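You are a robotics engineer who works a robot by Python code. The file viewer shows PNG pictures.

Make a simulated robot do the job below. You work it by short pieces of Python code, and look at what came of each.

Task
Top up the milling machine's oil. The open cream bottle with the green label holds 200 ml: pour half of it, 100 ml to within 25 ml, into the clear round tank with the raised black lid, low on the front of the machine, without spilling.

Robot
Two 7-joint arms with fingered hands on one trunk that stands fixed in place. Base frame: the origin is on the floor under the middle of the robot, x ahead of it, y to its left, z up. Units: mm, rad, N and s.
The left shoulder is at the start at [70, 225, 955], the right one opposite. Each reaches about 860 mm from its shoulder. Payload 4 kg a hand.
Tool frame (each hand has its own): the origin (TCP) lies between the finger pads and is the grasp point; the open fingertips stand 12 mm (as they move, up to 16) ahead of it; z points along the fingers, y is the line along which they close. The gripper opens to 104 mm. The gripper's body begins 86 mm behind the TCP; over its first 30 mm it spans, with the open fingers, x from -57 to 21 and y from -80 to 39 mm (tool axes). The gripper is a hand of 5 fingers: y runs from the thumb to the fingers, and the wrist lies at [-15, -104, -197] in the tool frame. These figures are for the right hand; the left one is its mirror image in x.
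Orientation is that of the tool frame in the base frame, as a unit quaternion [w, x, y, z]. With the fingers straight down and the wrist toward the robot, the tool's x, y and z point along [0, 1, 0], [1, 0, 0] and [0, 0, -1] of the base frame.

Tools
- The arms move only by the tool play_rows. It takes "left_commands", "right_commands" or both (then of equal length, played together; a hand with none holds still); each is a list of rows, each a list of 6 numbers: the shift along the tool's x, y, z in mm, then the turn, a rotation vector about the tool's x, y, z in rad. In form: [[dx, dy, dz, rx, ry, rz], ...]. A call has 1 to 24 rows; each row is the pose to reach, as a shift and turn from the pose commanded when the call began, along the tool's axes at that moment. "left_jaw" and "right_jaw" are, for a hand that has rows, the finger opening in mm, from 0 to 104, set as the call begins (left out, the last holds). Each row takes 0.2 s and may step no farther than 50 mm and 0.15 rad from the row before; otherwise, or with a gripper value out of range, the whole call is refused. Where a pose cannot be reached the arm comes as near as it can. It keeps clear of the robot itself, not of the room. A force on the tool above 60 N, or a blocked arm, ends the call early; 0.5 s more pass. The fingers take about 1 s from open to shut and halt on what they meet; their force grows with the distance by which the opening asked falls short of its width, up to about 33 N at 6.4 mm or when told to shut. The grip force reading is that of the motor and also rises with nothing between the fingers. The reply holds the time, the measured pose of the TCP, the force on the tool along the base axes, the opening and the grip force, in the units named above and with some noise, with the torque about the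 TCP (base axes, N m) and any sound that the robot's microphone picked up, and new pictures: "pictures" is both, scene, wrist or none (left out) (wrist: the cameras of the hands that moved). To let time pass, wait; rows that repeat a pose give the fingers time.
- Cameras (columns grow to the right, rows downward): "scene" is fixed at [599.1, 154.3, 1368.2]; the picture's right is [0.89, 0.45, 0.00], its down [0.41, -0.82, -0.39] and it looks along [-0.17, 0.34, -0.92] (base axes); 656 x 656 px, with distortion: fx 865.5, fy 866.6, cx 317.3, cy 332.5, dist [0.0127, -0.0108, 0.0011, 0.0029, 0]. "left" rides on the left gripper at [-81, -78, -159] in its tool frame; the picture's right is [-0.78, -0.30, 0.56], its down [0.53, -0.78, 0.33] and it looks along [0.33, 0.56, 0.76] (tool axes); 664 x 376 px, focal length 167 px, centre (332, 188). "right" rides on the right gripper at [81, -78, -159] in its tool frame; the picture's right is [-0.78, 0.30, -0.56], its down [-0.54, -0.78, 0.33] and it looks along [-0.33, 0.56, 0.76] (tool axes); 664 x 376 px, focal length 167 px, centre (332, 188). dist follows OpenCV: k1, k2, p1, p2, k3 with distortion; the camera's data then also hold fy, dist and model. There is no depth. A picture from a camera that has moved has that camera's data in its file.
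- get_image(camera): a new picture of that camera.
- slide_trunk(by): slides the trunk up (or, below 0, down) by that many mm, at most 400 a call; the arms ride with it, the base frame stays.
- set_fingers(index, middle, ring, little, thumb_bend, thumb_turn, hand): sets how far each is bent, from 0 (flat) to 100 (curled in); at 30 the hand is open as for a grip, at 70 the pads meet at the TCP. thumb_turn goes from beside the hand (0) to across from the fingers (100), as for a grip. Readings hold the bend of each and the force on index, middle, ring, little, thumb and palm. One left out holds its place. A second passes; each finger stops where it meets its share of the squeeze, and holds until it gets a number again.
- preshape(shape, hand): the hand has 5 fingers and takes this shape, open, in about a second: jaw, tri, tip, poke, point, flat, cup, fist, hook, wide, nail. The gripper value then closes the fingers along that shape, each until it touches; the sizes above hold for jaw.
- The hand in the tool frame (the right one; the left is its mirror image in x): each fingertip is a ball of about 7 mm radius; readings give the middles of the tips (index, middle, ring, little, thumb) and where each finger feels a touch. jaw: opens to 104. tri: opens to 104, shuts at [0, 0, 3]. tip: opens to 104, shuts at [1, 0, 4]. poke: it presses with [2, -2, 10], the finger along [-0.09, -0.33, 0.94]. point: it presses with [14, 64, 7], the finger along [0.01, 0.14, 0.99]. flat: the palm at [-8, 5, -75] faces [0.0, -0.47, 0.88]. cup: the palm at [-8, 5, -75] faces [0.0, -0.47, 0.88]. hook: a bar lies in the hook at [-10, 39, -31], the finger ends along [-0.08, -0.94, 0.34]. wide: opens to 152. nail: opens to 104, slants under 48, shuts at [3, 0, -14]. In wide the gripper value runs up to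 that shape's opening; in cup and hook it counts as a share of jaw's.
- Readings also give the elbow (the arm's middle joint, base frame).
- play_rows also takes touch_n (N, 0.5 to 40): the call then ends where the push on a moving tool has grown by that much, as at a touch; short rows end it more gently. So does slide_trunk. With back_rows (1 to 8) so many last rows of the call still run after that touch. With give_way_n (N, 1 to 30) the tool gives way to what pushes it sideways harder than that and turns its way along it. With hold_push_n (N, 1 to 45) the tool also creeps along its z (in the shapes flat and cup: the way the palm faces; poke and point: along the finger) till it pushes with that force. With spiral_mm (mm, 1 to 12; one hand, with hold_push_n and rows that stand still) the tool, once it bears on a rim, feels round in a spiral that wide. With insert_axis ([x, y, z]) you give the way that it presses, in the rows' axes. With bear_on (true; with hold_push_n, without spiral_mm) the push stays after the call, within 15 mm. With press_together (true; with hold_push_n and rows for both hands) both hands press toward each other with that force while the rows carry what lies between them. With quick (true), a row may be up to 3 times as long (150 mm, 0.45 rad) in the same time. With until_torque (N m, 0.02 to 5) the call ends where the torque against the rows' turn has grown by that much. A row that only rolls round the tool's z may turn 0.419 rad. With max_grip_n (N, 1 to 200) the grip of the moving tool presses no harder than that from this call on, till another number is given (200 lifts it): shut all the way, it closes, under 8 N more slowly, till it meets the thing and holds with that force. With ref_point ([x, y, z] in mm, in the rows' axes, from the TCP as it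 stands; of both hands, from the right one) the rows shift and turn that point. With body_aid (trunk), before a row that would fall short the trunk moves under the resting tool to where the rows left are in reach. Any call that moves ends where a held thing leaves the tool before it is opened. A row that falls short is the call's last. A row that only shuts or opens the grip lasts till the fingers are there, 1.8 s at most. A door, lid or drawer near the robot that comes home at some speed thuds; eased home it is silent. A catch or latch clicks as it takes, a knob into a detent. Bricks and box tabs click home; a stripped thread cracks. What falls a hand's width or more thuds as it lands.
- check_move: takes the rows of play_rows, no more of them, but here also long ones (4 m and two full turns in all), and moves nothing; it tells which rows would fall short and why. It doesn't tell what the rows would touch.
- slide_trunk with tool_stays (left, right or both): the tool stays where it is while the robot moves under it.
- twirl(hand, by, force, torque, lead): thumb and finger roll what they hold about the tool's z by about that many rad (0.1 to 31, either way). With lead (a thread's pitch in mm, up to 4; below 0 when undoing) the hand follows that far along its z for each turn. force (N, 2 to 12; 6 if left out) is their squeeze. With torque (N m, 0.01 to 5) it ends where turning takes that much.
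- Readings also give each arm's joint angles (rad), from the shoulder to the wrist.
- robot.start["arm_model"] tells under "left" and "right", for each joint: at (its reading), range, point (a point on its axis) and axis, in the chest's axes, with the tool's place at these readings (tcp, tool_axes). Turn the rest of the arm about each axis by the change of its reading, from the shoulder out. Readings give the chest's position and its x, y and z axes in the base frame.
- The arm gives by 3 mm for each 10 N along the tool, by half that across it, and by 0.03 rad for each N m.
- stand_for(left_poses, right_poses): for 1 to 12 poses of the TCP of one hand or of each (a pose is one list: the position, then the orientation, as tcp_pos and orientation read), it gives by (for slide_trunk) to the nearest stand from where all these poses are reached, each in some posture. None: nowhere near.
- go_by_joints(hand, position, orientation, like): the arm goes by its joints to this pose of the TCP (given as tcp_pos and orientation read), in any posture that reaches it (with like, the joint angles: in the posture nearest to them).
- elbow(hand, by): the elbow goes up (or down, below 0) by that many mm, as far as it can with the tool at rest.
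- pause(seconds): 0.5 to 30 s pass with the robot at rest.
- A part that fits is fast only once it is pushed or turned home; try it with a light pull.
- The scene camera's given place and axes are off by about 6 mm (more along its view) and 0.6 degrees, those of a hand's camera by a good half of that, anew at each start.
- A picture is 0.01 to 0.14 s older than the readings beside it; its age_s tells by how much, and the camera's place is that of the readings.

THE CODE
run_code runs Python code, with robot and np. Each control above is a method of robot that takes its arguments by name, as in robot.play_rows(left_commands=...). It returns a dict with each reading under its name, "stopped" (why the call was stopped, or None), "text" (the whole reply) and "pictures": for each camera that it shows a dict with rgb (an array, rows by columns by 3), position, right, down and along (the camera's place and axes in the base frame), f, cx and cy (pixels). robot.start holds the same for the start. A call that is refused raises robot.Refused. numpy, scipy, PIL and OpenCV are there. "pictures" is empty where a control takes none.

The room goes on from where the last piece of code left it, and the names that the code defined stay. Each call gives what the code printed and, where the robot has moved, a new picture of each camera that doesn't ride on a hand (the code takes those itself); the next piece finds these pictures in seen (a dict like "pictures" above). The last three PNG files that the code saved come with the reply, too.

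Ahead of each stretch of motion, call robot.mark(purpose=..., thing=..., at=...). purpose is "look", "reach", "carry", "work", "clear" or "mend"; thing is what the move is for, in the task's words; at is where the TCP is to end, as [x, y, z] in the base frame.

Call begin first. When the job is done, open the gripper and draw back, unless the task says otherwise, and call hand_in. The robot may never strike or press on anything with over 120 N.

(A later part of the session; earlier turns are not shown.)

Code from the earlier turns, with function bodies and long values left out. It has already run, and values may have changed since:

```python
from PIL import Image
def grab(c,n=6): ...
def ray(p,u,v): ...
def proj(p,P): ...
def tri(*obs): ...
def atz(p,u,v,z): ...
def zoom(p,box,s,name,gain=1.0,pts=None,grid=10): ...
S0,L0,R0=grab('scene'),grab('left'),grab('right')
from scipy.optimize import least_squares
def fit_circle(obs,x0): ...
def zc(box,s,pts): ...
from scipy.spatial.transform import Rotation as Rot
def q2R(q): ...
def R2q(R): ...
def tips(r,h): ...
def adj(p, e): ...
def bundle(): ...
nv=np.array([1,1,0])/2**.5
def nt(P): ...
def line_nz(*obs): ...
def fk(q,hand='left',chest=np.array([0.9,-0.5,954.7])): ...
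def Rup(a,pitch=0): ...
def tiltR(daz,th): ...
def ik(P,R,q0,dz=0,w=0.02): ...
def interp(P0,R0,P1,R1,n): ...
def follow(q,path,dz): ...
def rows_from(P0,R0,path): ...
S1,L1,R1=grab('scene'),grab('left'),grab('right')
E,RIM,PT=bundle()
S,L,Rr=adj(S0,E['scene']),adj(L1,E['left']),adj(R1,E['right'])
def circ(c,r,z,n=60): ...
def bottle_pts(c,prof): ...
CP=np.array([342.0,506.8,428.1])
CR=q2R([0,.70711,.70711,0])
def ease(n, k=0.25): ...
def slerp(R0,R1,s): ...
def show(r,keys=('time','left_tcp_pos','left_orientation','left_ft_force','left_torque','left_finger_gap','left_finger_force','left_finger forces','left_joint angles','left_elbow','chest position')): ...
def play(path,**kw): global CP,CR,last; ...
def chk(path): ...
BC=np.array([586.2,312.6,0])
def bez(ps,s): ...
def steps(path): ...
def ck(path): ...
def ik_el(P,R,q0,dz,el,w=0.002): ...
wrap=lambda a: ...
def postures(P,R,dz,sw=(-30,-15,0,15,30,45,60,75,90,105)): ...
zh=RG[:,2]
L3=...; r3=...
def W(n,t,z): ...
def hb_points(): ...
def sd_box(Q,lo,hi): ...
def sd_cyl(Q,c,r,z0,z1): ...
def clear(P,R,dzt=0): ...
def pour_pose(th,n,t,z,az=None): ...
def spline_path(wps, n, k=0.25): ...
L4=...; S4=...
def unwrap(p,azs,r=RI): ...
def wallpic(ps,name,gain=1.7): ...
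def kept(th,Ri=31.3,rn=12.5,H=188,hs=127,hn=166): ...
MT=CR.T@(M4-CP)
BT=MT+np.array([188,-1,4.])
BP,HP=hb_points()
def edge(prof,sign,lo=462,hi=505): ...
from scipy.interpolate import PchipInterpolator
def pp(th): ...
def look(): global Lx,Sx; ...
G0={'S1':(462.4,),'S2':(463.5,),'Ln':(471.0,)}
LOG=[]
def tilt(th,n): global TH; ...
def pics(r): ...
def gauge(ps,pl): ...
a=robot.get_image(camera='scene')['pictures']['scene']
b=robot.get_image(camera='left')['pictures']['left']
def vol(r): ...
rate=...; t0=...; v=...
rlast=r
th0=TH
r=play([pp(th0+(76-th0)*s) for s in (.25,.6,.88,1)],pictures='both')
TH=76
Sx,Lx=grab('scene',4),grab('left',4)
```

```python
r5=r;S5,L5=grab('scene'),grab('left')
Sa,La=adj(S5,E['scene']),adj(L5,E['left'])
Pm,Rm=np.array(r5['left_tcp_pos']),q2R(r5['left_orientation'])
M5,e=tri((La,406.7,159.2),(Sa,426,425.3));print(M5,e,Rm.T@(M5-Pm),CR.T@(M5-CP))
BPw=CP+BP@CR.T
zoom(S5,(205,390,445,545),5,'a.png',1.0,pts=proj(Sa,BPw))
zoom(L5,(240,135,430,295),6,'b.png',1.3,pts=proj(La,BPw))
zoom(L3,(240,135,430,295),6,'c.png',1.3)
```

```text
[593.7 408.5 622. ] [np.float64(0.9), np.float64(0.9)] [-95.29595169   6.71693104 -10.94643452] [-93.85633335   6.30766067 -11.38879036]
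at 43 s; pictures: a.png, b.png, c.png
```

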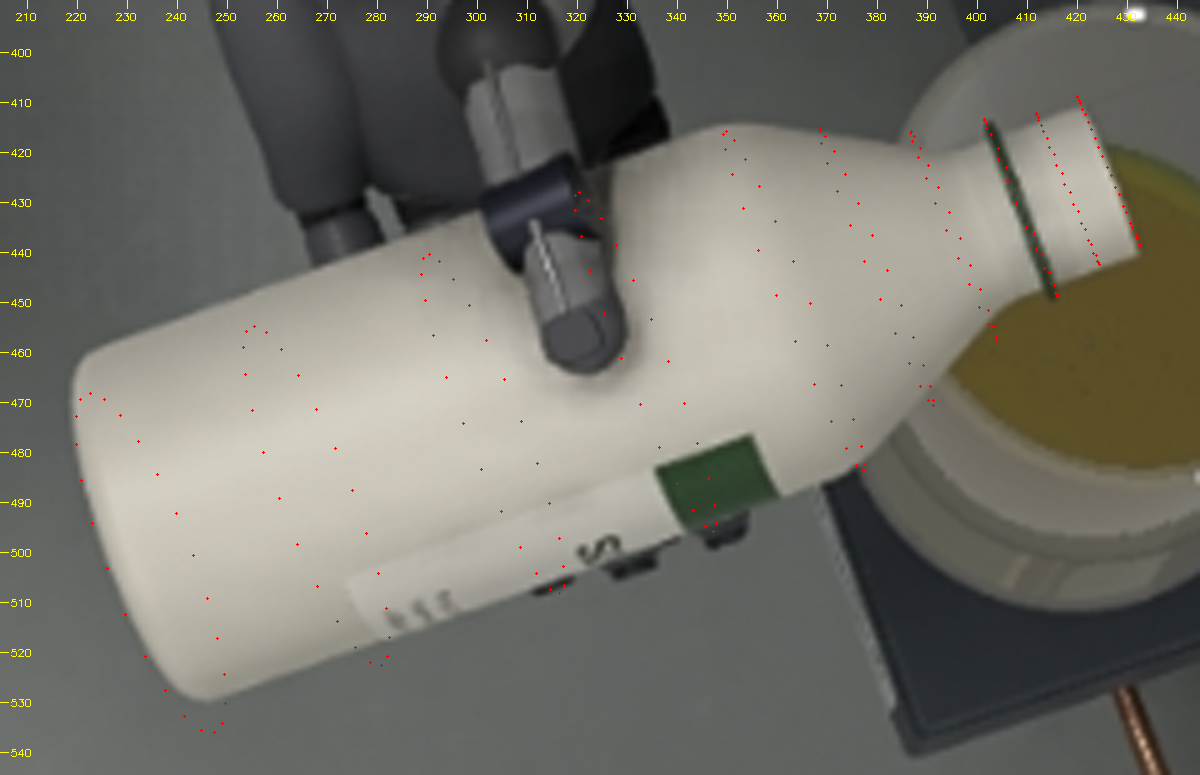

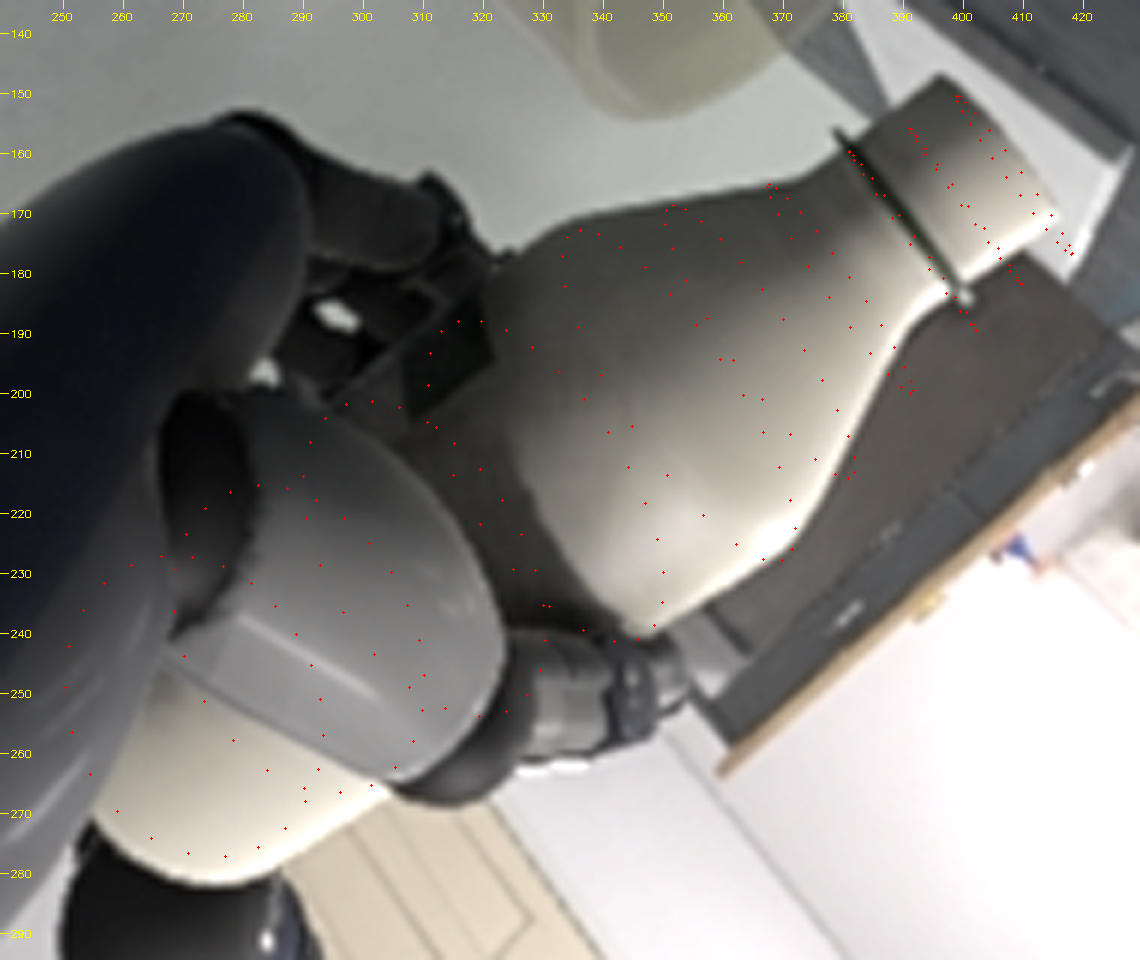

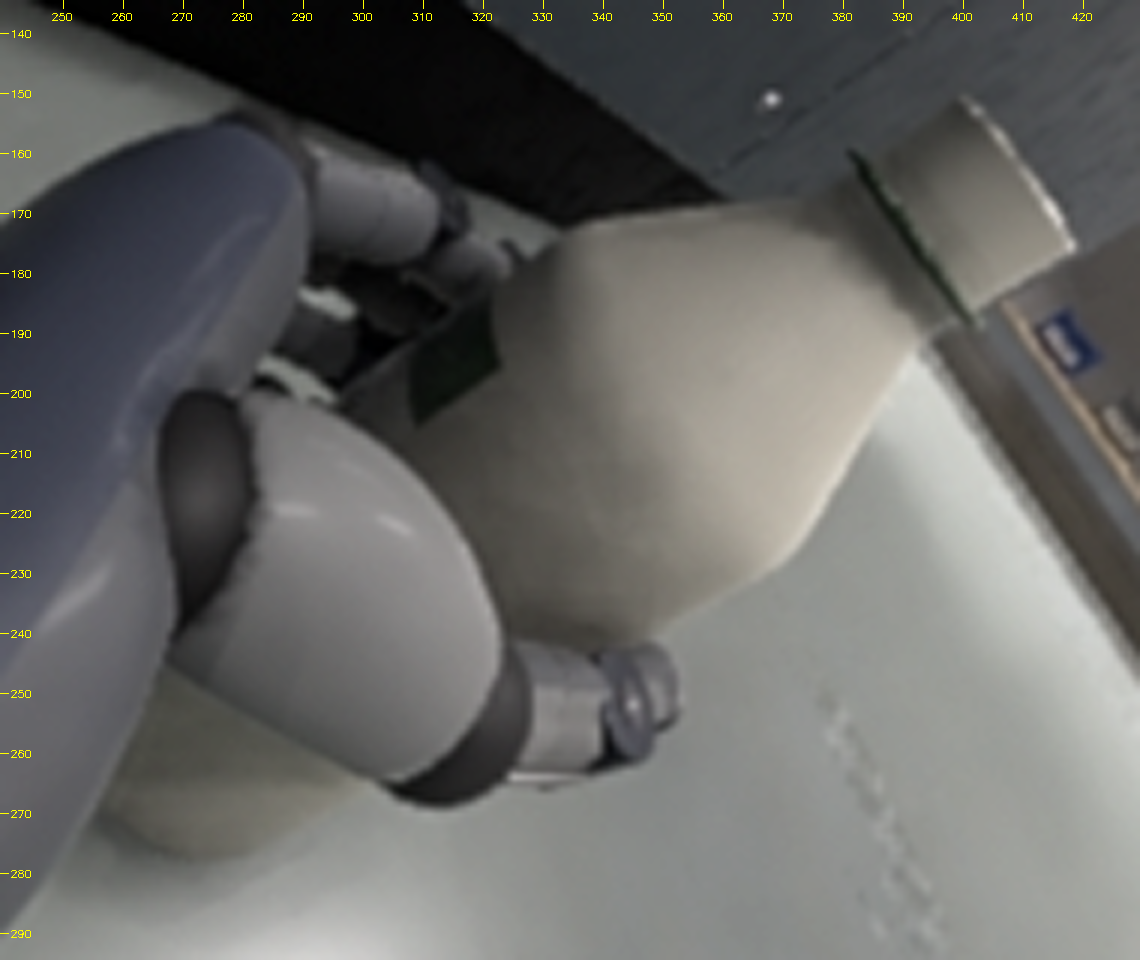

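```python
so=zc((205,390),5,[(90,349),(200,306),(400,238),(640,149),(215,700),(380,640),(520,590),(820,482)])
lo_=zc((240,135),6,[(290,858),(385,797),(680,615),(770,565),(340,385),(450,305),(530,245)])
def fitaxis(obs,P,R,m0,rad=32.5):
    def res(x):
        m=P+R@np.array([m0[0],x[0],x[1]]);b=P+R@np.array([m0[0]+188,x[2],x[3]]);a=(m-b)/np.linalg.norm(m-b);out=[]
        for p,pts in obs:
            for u,v in pts:
                o,d=ray(p,u,v);n=np.cross(a,d);n/=np.linalg.norm(n);out.append(abs((o-m)@n)-x[4])
        return np.r_[out,x[0]-m0[1],x[1]-m0[2],(x[4]-rad)*2]
    r=least_squares(res,[m0[1],m0[2],0,-8,rad]);print(r.x.round(1),np.abs(r.fun).mean().round(2))
    return np.array([m0[0],r.x[0],r.x[1]]),np.array([m0[0]+188,r.x[2],r.x[3]])
MT2,BT2=fitaxis([(Sa,so),(La,lo_)],Pm,Rm,np.array([-94.5,6.7,-10.9]))
axT=(MT2-BT2)/np.linalg.norm(MT2-BT2);print('tilt in hand',np.degrees(np.arccos(-axT[0])))
c=np.cross(axT,[-1,0,0]);RC=Rot.from_rotvec(c/np.linalg.norm(c)*np.arccos(-axT[0])).as_matrix()
RD=Rup(-60)@RC;print((RD@axT).round(4))
PD=BC-RD@BT2;print('set-down TCP',PD.round(1),'grasp was',np.array(r3['left_tcp_pos']))
MTold=MT.copy();keep=(MT,BT);MT,BT=MT2,BT2;BP,HP=hb_points();MT=MTold
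PA=PD+[0,0,14]+[1.5,-0.5,0]
WP=[(CP,76,-65),(W(603,137,607),60,-65),(W(571,127,535),27,-65),(W(564,130,420),4,-63),(W(582,155,275),0,-61),(PA+[-5,-1,45],0,-60),(PA,0,-60)]
raw=spline_path(WP,24,.22)
pathB=[(P,R@slerp(np.eye(3),RC,min(1,(i+1)/16))) for i,(P,R) in enumerate(raw)]
for P,R in pathB: print(nt(P),clear(P,R))
print(steps(pathB),ck(pathB))
```

```text
[  6.8 -11.   -2.7 -10.2  33.3] 0.37
tilt in hand 2.88882175763467
[0. 0. 1.]
set-down TCP [589.7 302.4  93.5] grasp was [588.4 307.8  92.5]
[614.5 139.4 608.8] b:tank 17 h:tank 16
[612.3 139.  608.7] b:tank 20 h:tank 15
[608.7 138.3 608.2] b:tank 23 h:tank 14
[603.6 137.1 607.1] b:tank 28 h:tank 13
[596.1 134.9 601.4] b:tank 33 h:tank 15
[586.3 131.3 585. ] b:tank 37 h:tank 19
[577.3 128.1 562.2] b:tank 42 h:tank 25
[571.4 126.9 538.2] b:tank 49 h:tank 29
[568.9 127.7 513.6] b:tank 55 h:tank 31
[566.9 128.3 485. ] b:tank 61 h:shelf 33
[565.3 129.1 453.9] b:shelf 62 h:shelf 30
[564.1 129.9 421.9] b:shelf 61 h:shelf 30
[564.6 132.6 388.7] b:shelf 61 h:shelf 31
[568.2 138.2 353.2] b:shelf 64 h:shelf 44
[573.8 145.5 317.1] b:shelf 71 h:pump 41
[580.5 153.4 282.2] b:pump 68 h:pump 36
[589.8 163.2 249.7] b:pump 61 h:pump 32
[603.8 177.8 218.7] b:pump 60 h:pump 48
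[617.7 192.  188. ] b:pump 62 h:pump 75
[626.  200.5 160.6] b:pump 68 h:wall 102
[629.  203.3 138. ] b:pump 81 h:wall 99
[630.7 204.3 121.1] b:pump 93 h:wall 98
[631.4 204.6 110.9] b:pump 101 h:wall 97
[631.5 204.6 107.5] b:pump 104 h:wall 97
(37.2, 0.158) every row is in reach
at 43 s; pictures: scene
```

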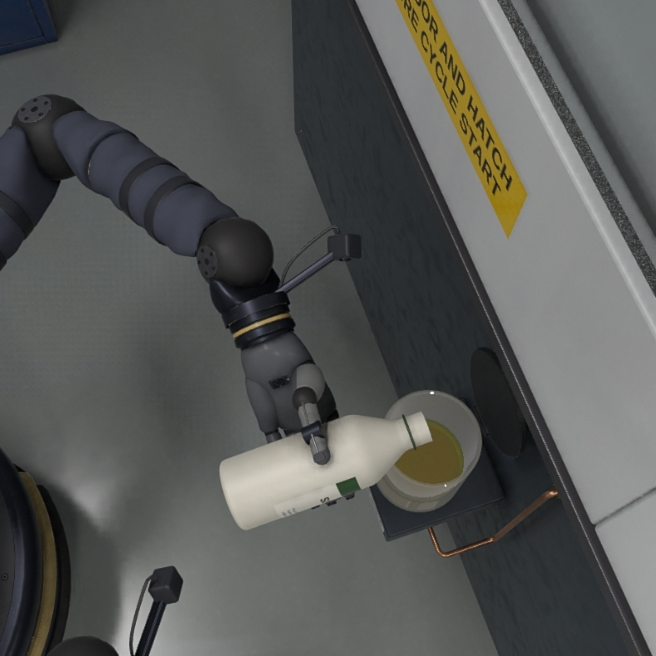

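```python
def spline_path(wps,n,k=0.25,w=4.6):
    A=np.array([list(P)+[th,az] for P,th,az in wps]);d=np.r_[0,np.cumsum(np.linalg.norm(np.diff(A,axis=0)*[1,1,1,w,2],axis=1))]
    cs=PchipInterpolator(d/d[-1],A)
    return [(a[:3],tiltR(45,a[3])@Rup(a[4])) for a in cs(ease(n,k))]
WP[1]=(W(600,136,609),60,-65)
raw=spline_path(WP,24,.2)
pathB=[(P,R@slerp(np.eye(3),RC,min(1,(i+1)/18))) for i,(P,R) in enumerate(raw)]
sm=steps(pathB);t=ck(pathB);print(sm,t,[clear(P,R) for P,R in pathB[:8]])
if t.startswith('every row') and sm[1]<0.149 and sm[0]<49:
    robot.mark(purpose="carry",thing="the open cream bottle, back to its place on the floor",at=[float(v) for v in PD.round()])
    r=play(pathB);show(r);r6=r;print(CP)
    S6,L6,R6=grab('scene'),grab('left'),grab('right')
    La,Ra=adj(L6,E['left']),adj(R6,E['right'])
    pr=[(32.5,14),(32.5,141),(14.5,184),(14.5,202)]
    zoom(L6,(240,135,430,295),6,'a.png',1.3,pts=proj(La,bottle_pts(BC,pr)))
    zoom(R6,(110,130,250,225),8,'b.png',1.4,pts=proj(Ra,bottle_pts(BC,pr)))
    zoom(S6,(290,500,410,640),7,'c.png',1.6,pts=proj(S,bottle_pts(BC,pr)))
```

```text
(40.2, 0.138) every row is in reach ['b:tank 17 h:tank 17', 'b:tank 20 h:tank 16', 'b:tank 24 h:tank 16', 'b:tank 30 h:tank 16', 'b:rcam 32 h:tank 17', 'b:rcam 33 h:tank 20', 'b:tank 41 h:tank 24', 'b:tank 45 h:tank 28']
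stopped None
time: 47.8
left_tcp_pos: [590.7, 300.5, 106.9]
left_orientation: [0.621, 0.369, 0.604, -0.338]
left_ft_force: [-0.7, -0.2, -0.6]
left_torque: [-0.03, 0.0, -0.01]
left_finger_gap: 44.4
left_finger_force: 29.7
left_shape: jaw
left_bend: [51.0, 51.0, 50.0, 51.0, 55.0, 99.0]
left_finger forces: [16.1, 9.4, 3.0, 1.3, 31.4, 0.0]
left_fingertips: [[-5.8, 32.4, 3.8], [11.6, 30.8, 4.4], [27.4, 33.2, -0.4], [41.8, 33.8, -11.7], [-1.9, -33.9, 2.6]]
left_touch: [[-6.6, 30.5, -1.7], [10.9, 27.4, 2.2], [26.9, 28.6, -2.3], [42.1, 30.7, -12.0], [-2.2, -31.4, -1.0]]
left_joint angles: [0.223, 0.239, 0.281, 0.805, 2.189, -0.93, -0.675]
left_elbow: [158.3, 305.8, 246.8]
left joints allow a turn about the tool's z of: [0.349, -2.094]
trunk travel left (down, up): [-50.0, 890.0]
chest position: [0.4, 0.9, 553.9]
[591.22452456 301.90872817 107.46992998]
at 48 s; pictures: scene, a.png, b.png, c.png
```

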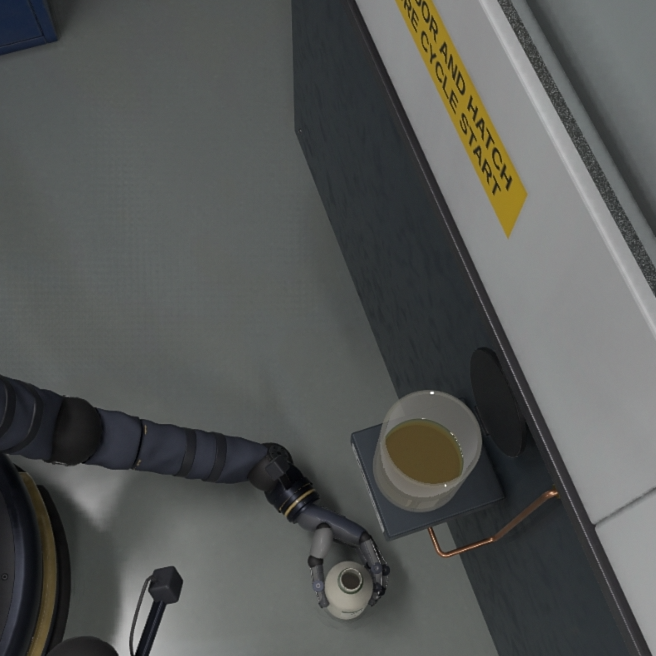

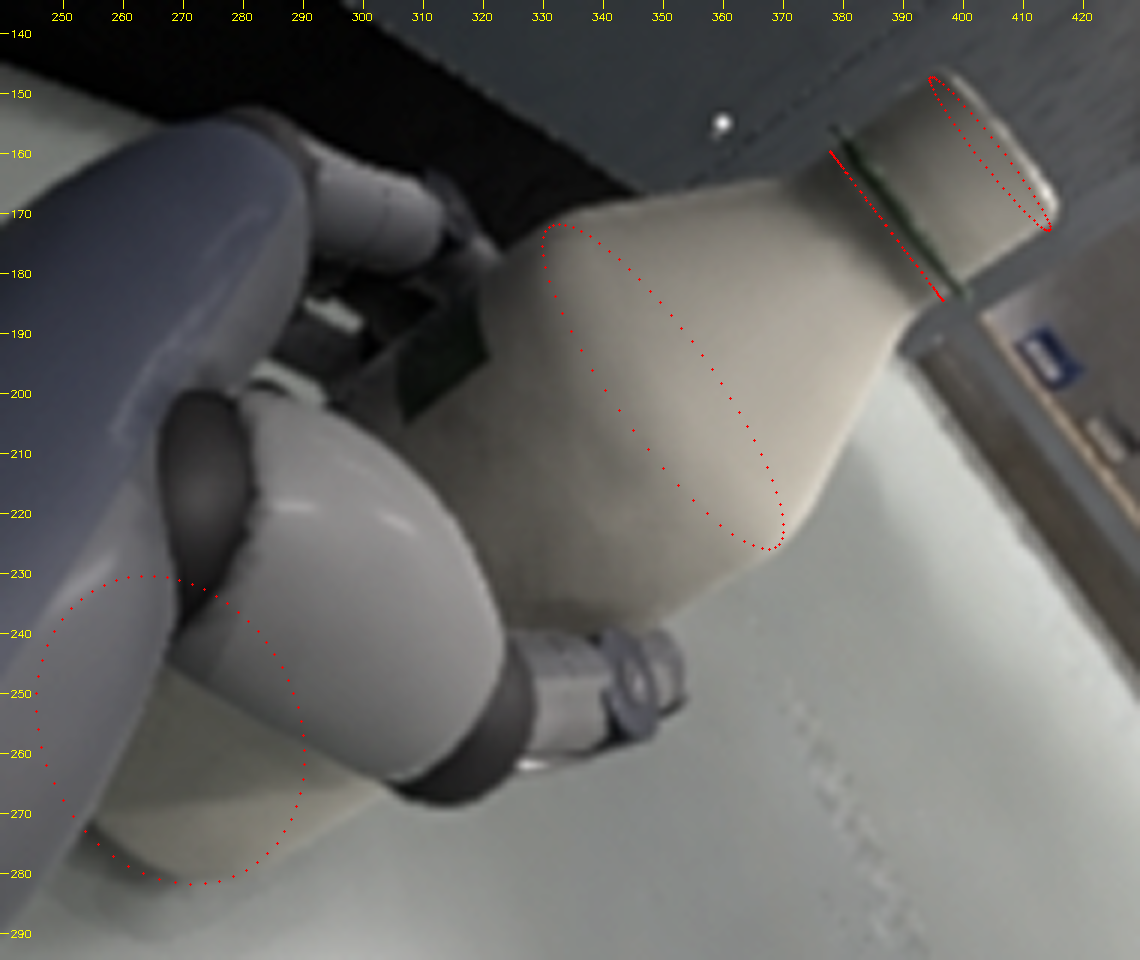

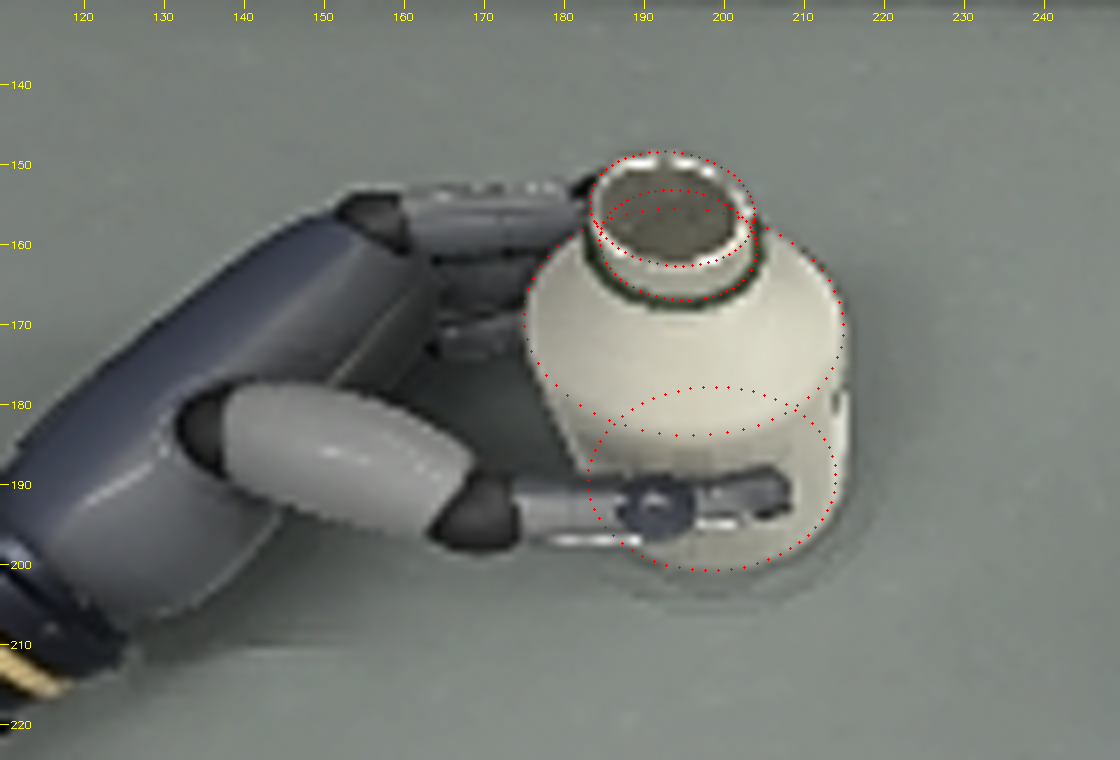

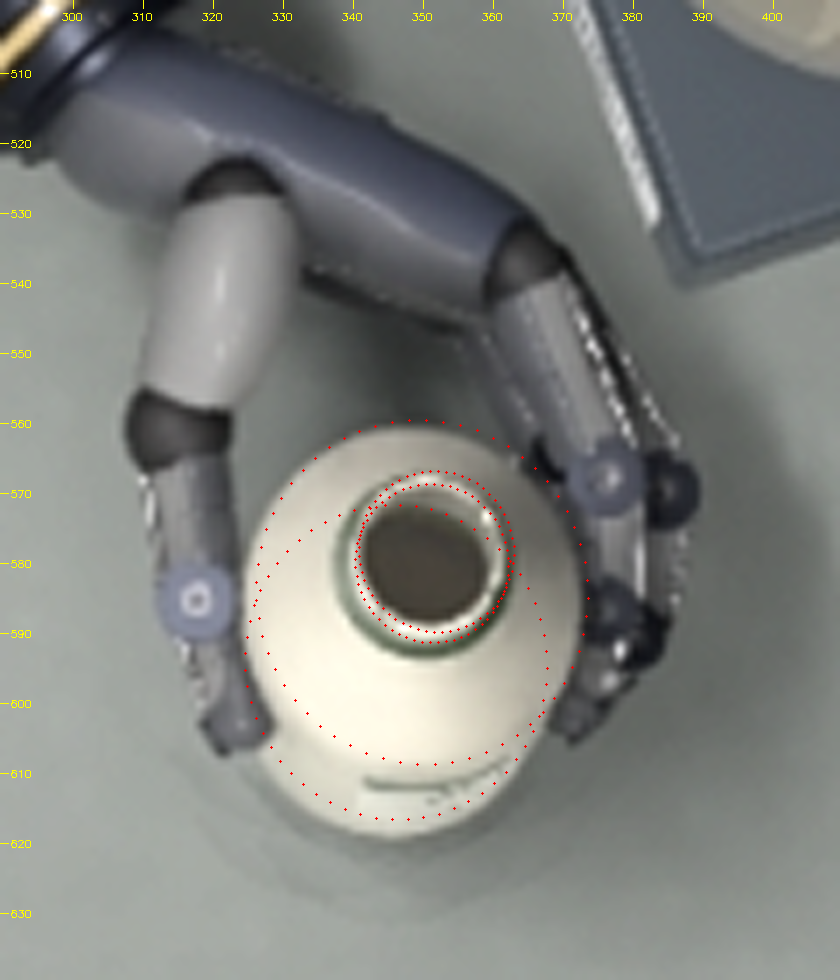

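```python
path=[(CP+np.array([0,1.2*min(1,d/10),-d]),CR) for d in (4,8,11,13.5,15.5,17.5,19.5)]
r=play(path,touch_n=3);show(r)
```

```text
stopped stopped in row 7 (left hand): the force on the tool changed by as much as was asked; the commanded pose now lies on the row's line, as far along as the tool got
time: 49.7
left_tcp_pos: [589.5, 301.5, 92.4]
left_orientation: [0.62, 0.369, 0.605, -0.336]
left_ft_force: [1.2, -0.4, 0.8]
left_torque: [0.06, -0.09, 0.0]
left_finger_gap: 43.7
left_finger_force: 30.1
left_shape: jaw
left_bend: [51.0, 51.0, 51.0, 53.0, 55.0, 98.0]
left_finger forces: [17.8, 8.9, 3.1, 2.3, 33.4, 0.1]
left_fingertips: [[-4.2, 31.4, 4.1], [11.6, 30.8, 4.4], [28.1, 31.4, -0.1], [42.7, 31.6, -12.3], [-3.9, -34.2, 2.4]]
left_touch: [[-6.3, 31.1, -2.9], [10.8, 26.9, 1.7], [26.4, 27.5, -2.0], [41.5, 27.7, -11.8], [-4.2, -31.3, -0.5]]
left_joint angles: [0.276, 0.239, 0.3, 0.674, 2.197, -0.99, -0.75]
left_elbow: [174.4, 308.9, 251.8]
left joints allow a turn about the tool's z of: [0.175, -2.094]
trunk travel left (down, up): [-50.0, 890.0]
chest position: [0.2, 0.9, 553.9]
stopped in row 7 (left hand): the force on the tool changed by as much as was asked; the commanded pose now lies on the row's line, as far along as the tool got
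at 50 s; pictures: scene
```

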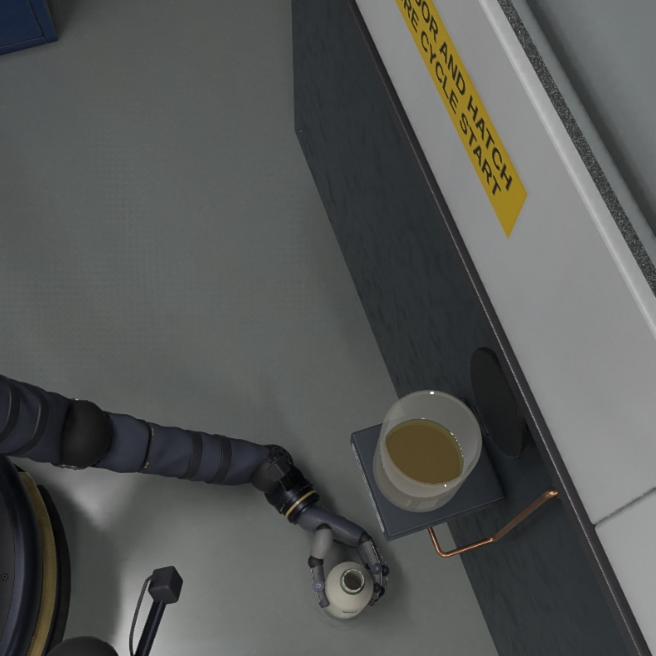

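```python
PE=CP-125*zh-45*nv+[0,0,80]
P0=CP.copy();R0_=CR.copy()
back=[(bez([P0,P0-85*zh+[0,0,4],P0-115*zh+[0,0,15],PE],s),R0_) for s in ease(9,.35)]
t=ck(back);print(steps(back),t,[clear(P,R).split(' h:')[1] for P,R in back])
if t.startswith('every row'):
    robot.mark(purpose="clear",thing="the open cream bottle with the green label",at=[float(v) for v in PE.round()])
    r=play([(CP,CR)],left_jaw=104);print(r['left_finger_gap'],r['left_finger forces'],r['stopped'])
    if r['left_finger_gap']>90:
        r=play(back);show(r)
    S7,L7,R7=grab('scene'),grab('left'),grab('right')
    print(gauge(S7,None),gauge(S0,None))
    a=zoom(S1,(300,370,530,640),3,None,1.6,grid=0);b=zoom(S7,(300,370,530,640),3,None,1.6,grid=0)
    Image.fromarray(np.concatenate([a,b],1)).save('a.png')
    zoom(R7,(0,0,332,260),3,'b.png',1.4,grid=0)
    zoom(L7,(0,0,664,376),2,'c.png',1.4,grid=0)
```

```text
(27.3, 0.0) every row is in reach ['wall 96', 'wall 92', 'wall 85', 'wall 81', 'wall 81', 'wall 88', 'wall 99', 'pump 99', 'pump 95']
97.0 [0.1, 0.0, 0.0, 0.0, 0.0, 0.0] None
stopped None
time: 57.0
left_tcp_pos: [495.7, 378.9, 173.4]
left_orientation: [0.62, 0.369, 0.605, -0.337]
left_ft_force: [0.1, 0.0, -0.2]
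left_torque: [0.01, -0.02, -0.01]
left_finger_gap: 97.0
left_finger_force: 0.0
left_shape: jaw
left_bend: [30.0, 30.0, 30.0, 31.0, 35.0, 97.0]
left_finger forces: [0.0, 0.0, 0.0, 0.0, 0.0, 0.0]
left_fingertips: [[-5.8, 58.4, 2.3], [12.7, 59.3, 4.6], [27.6, 60.2, -0.2], [42.9, 57.0, -18.6], [0.1, -58.6, 1.3]]
left_joint angles: [-0.127, 0.38, 0.386, 1.264, 2.227, -0.916, -0.394]
left_elbow: [46.7, 354.8, 254.3]
left joints allow a turn about the tool's z of: [0.873, -2.793]
trunk travel left (down, up): [-50.0, 890.0]
chest position: [0.3, 0.9, 554.0]
{'S1': (479.7, 4.27), 'S2': (486.3, 4.31)} {'S1': (468.0, 3.43), 'S2': (469.6, 4.7)}
at 59 s; pictures: scene, a.png, b.png, c.png
```

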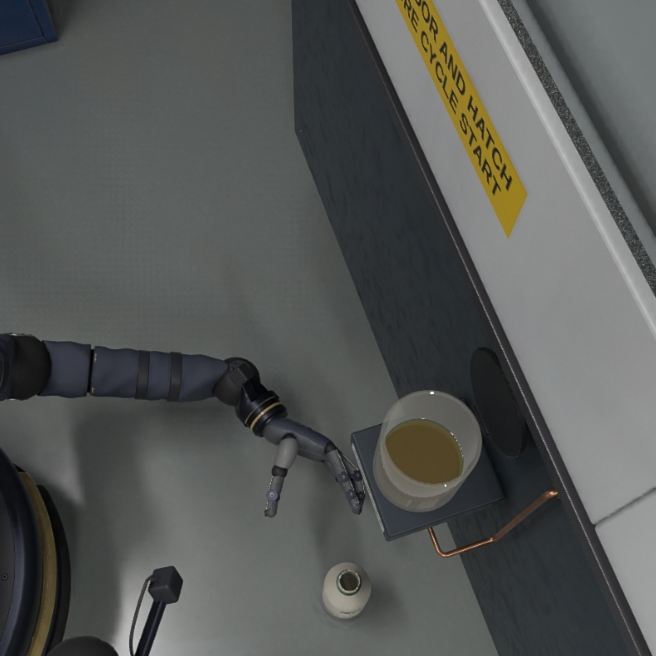

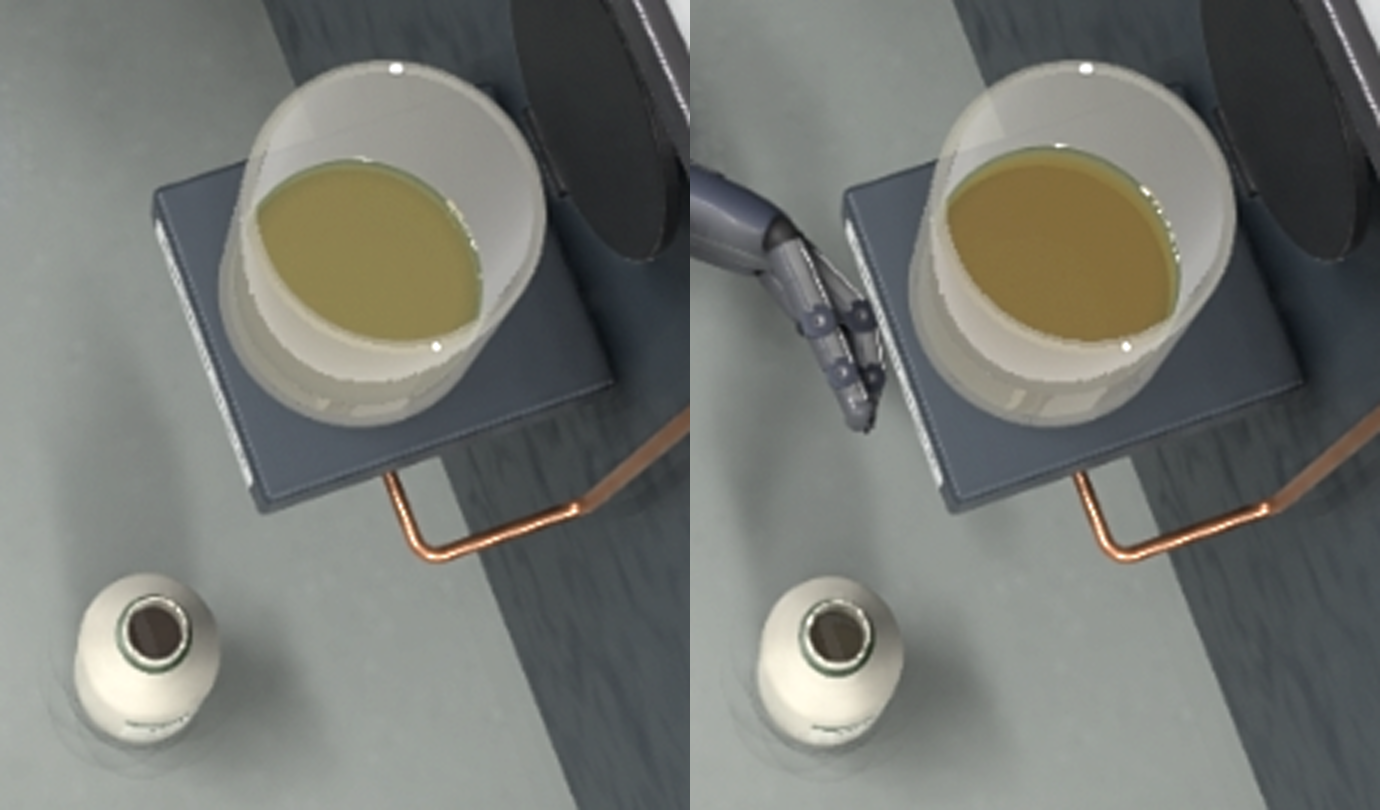

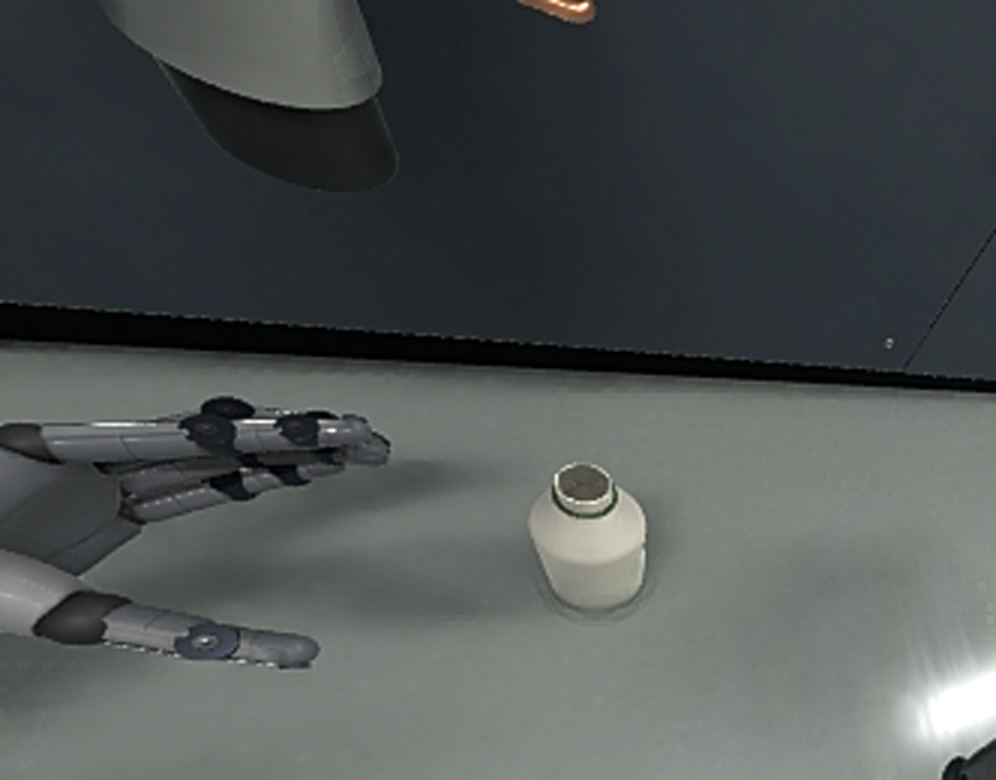

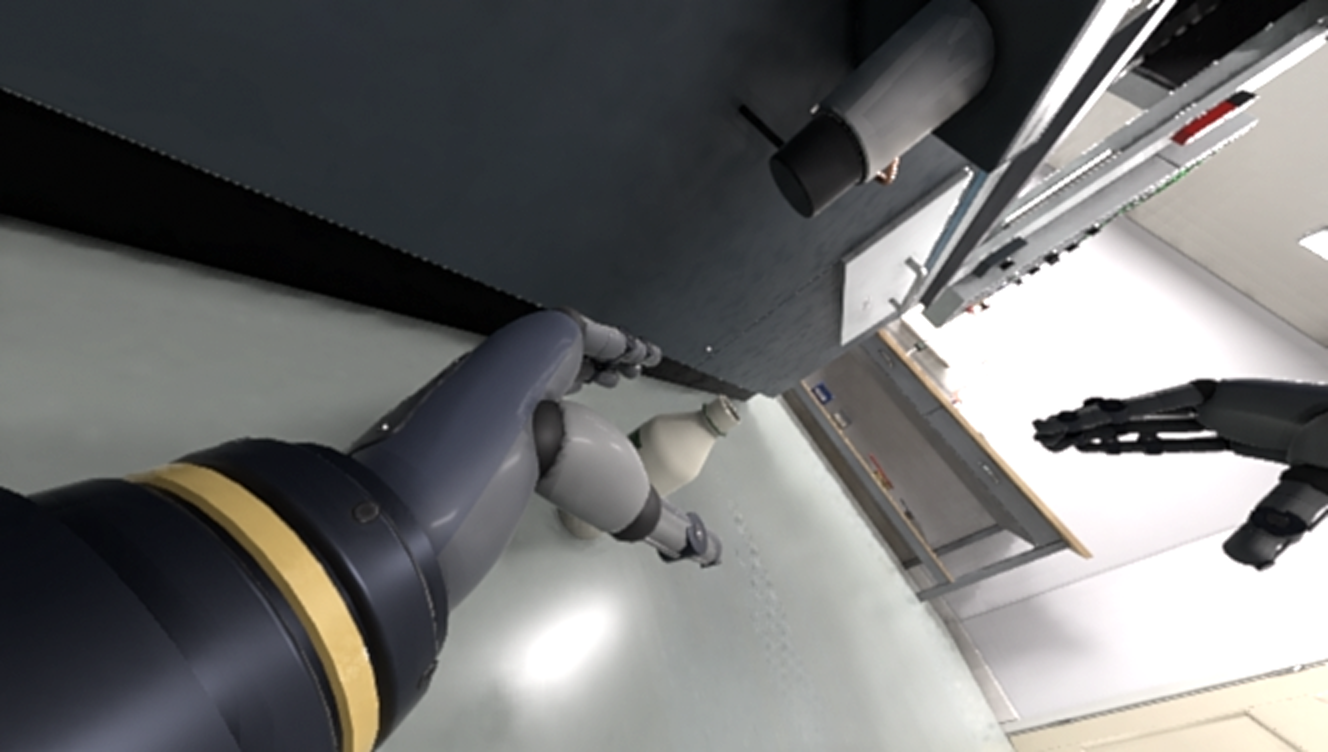

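```python
A_,B_=adj(S1,E['scene']),adj(S7,E['scene'])
wallpic([A_,B_],'a.png',1.6)
for a0 in range(20,160,10):
    e=[edge(unwrap(p,np.arange(a0,a0+10,.5)).mean(1)[:,2],1,460)[0] for p in (A_,B_)]
    print(a0,e,round(e[1]-e[0],1),round((e[1]-e[0])*6.14))
```

```text
20 [467.4, 486.2] 18.8 115
30 [469.2, 479.1] 9.9 61
40 [465.0, 480.7] 15.7 96
50 [464.9, 480.8] 15.9 98
60 [466.4, 481.7] 15.3 94
70 [469.5, 486.3] 16.8 103
80 [469.8, 486.4] 16.6 102
90 [469.8, 486.6] 16.8 103
100 [469.4, 486.8] 17.4 107
110 [469.8, 486.1] 16.3 100
120 [471.0, 487.4] 16.4 101
130 [470.7, 487.3] 16.6 102
140 [471.2, 487.8] 16.6 102
150 [471.7, 488.7] 17.0 104
at 59 s; pictures: a.png
```

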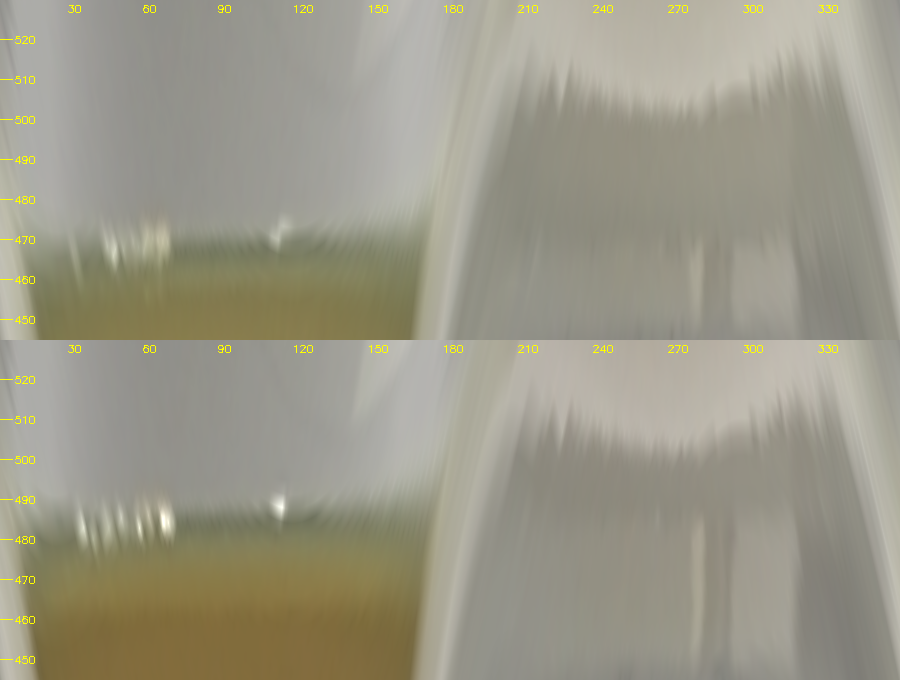

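Request:
hand_in()

```text
Handed in.
```

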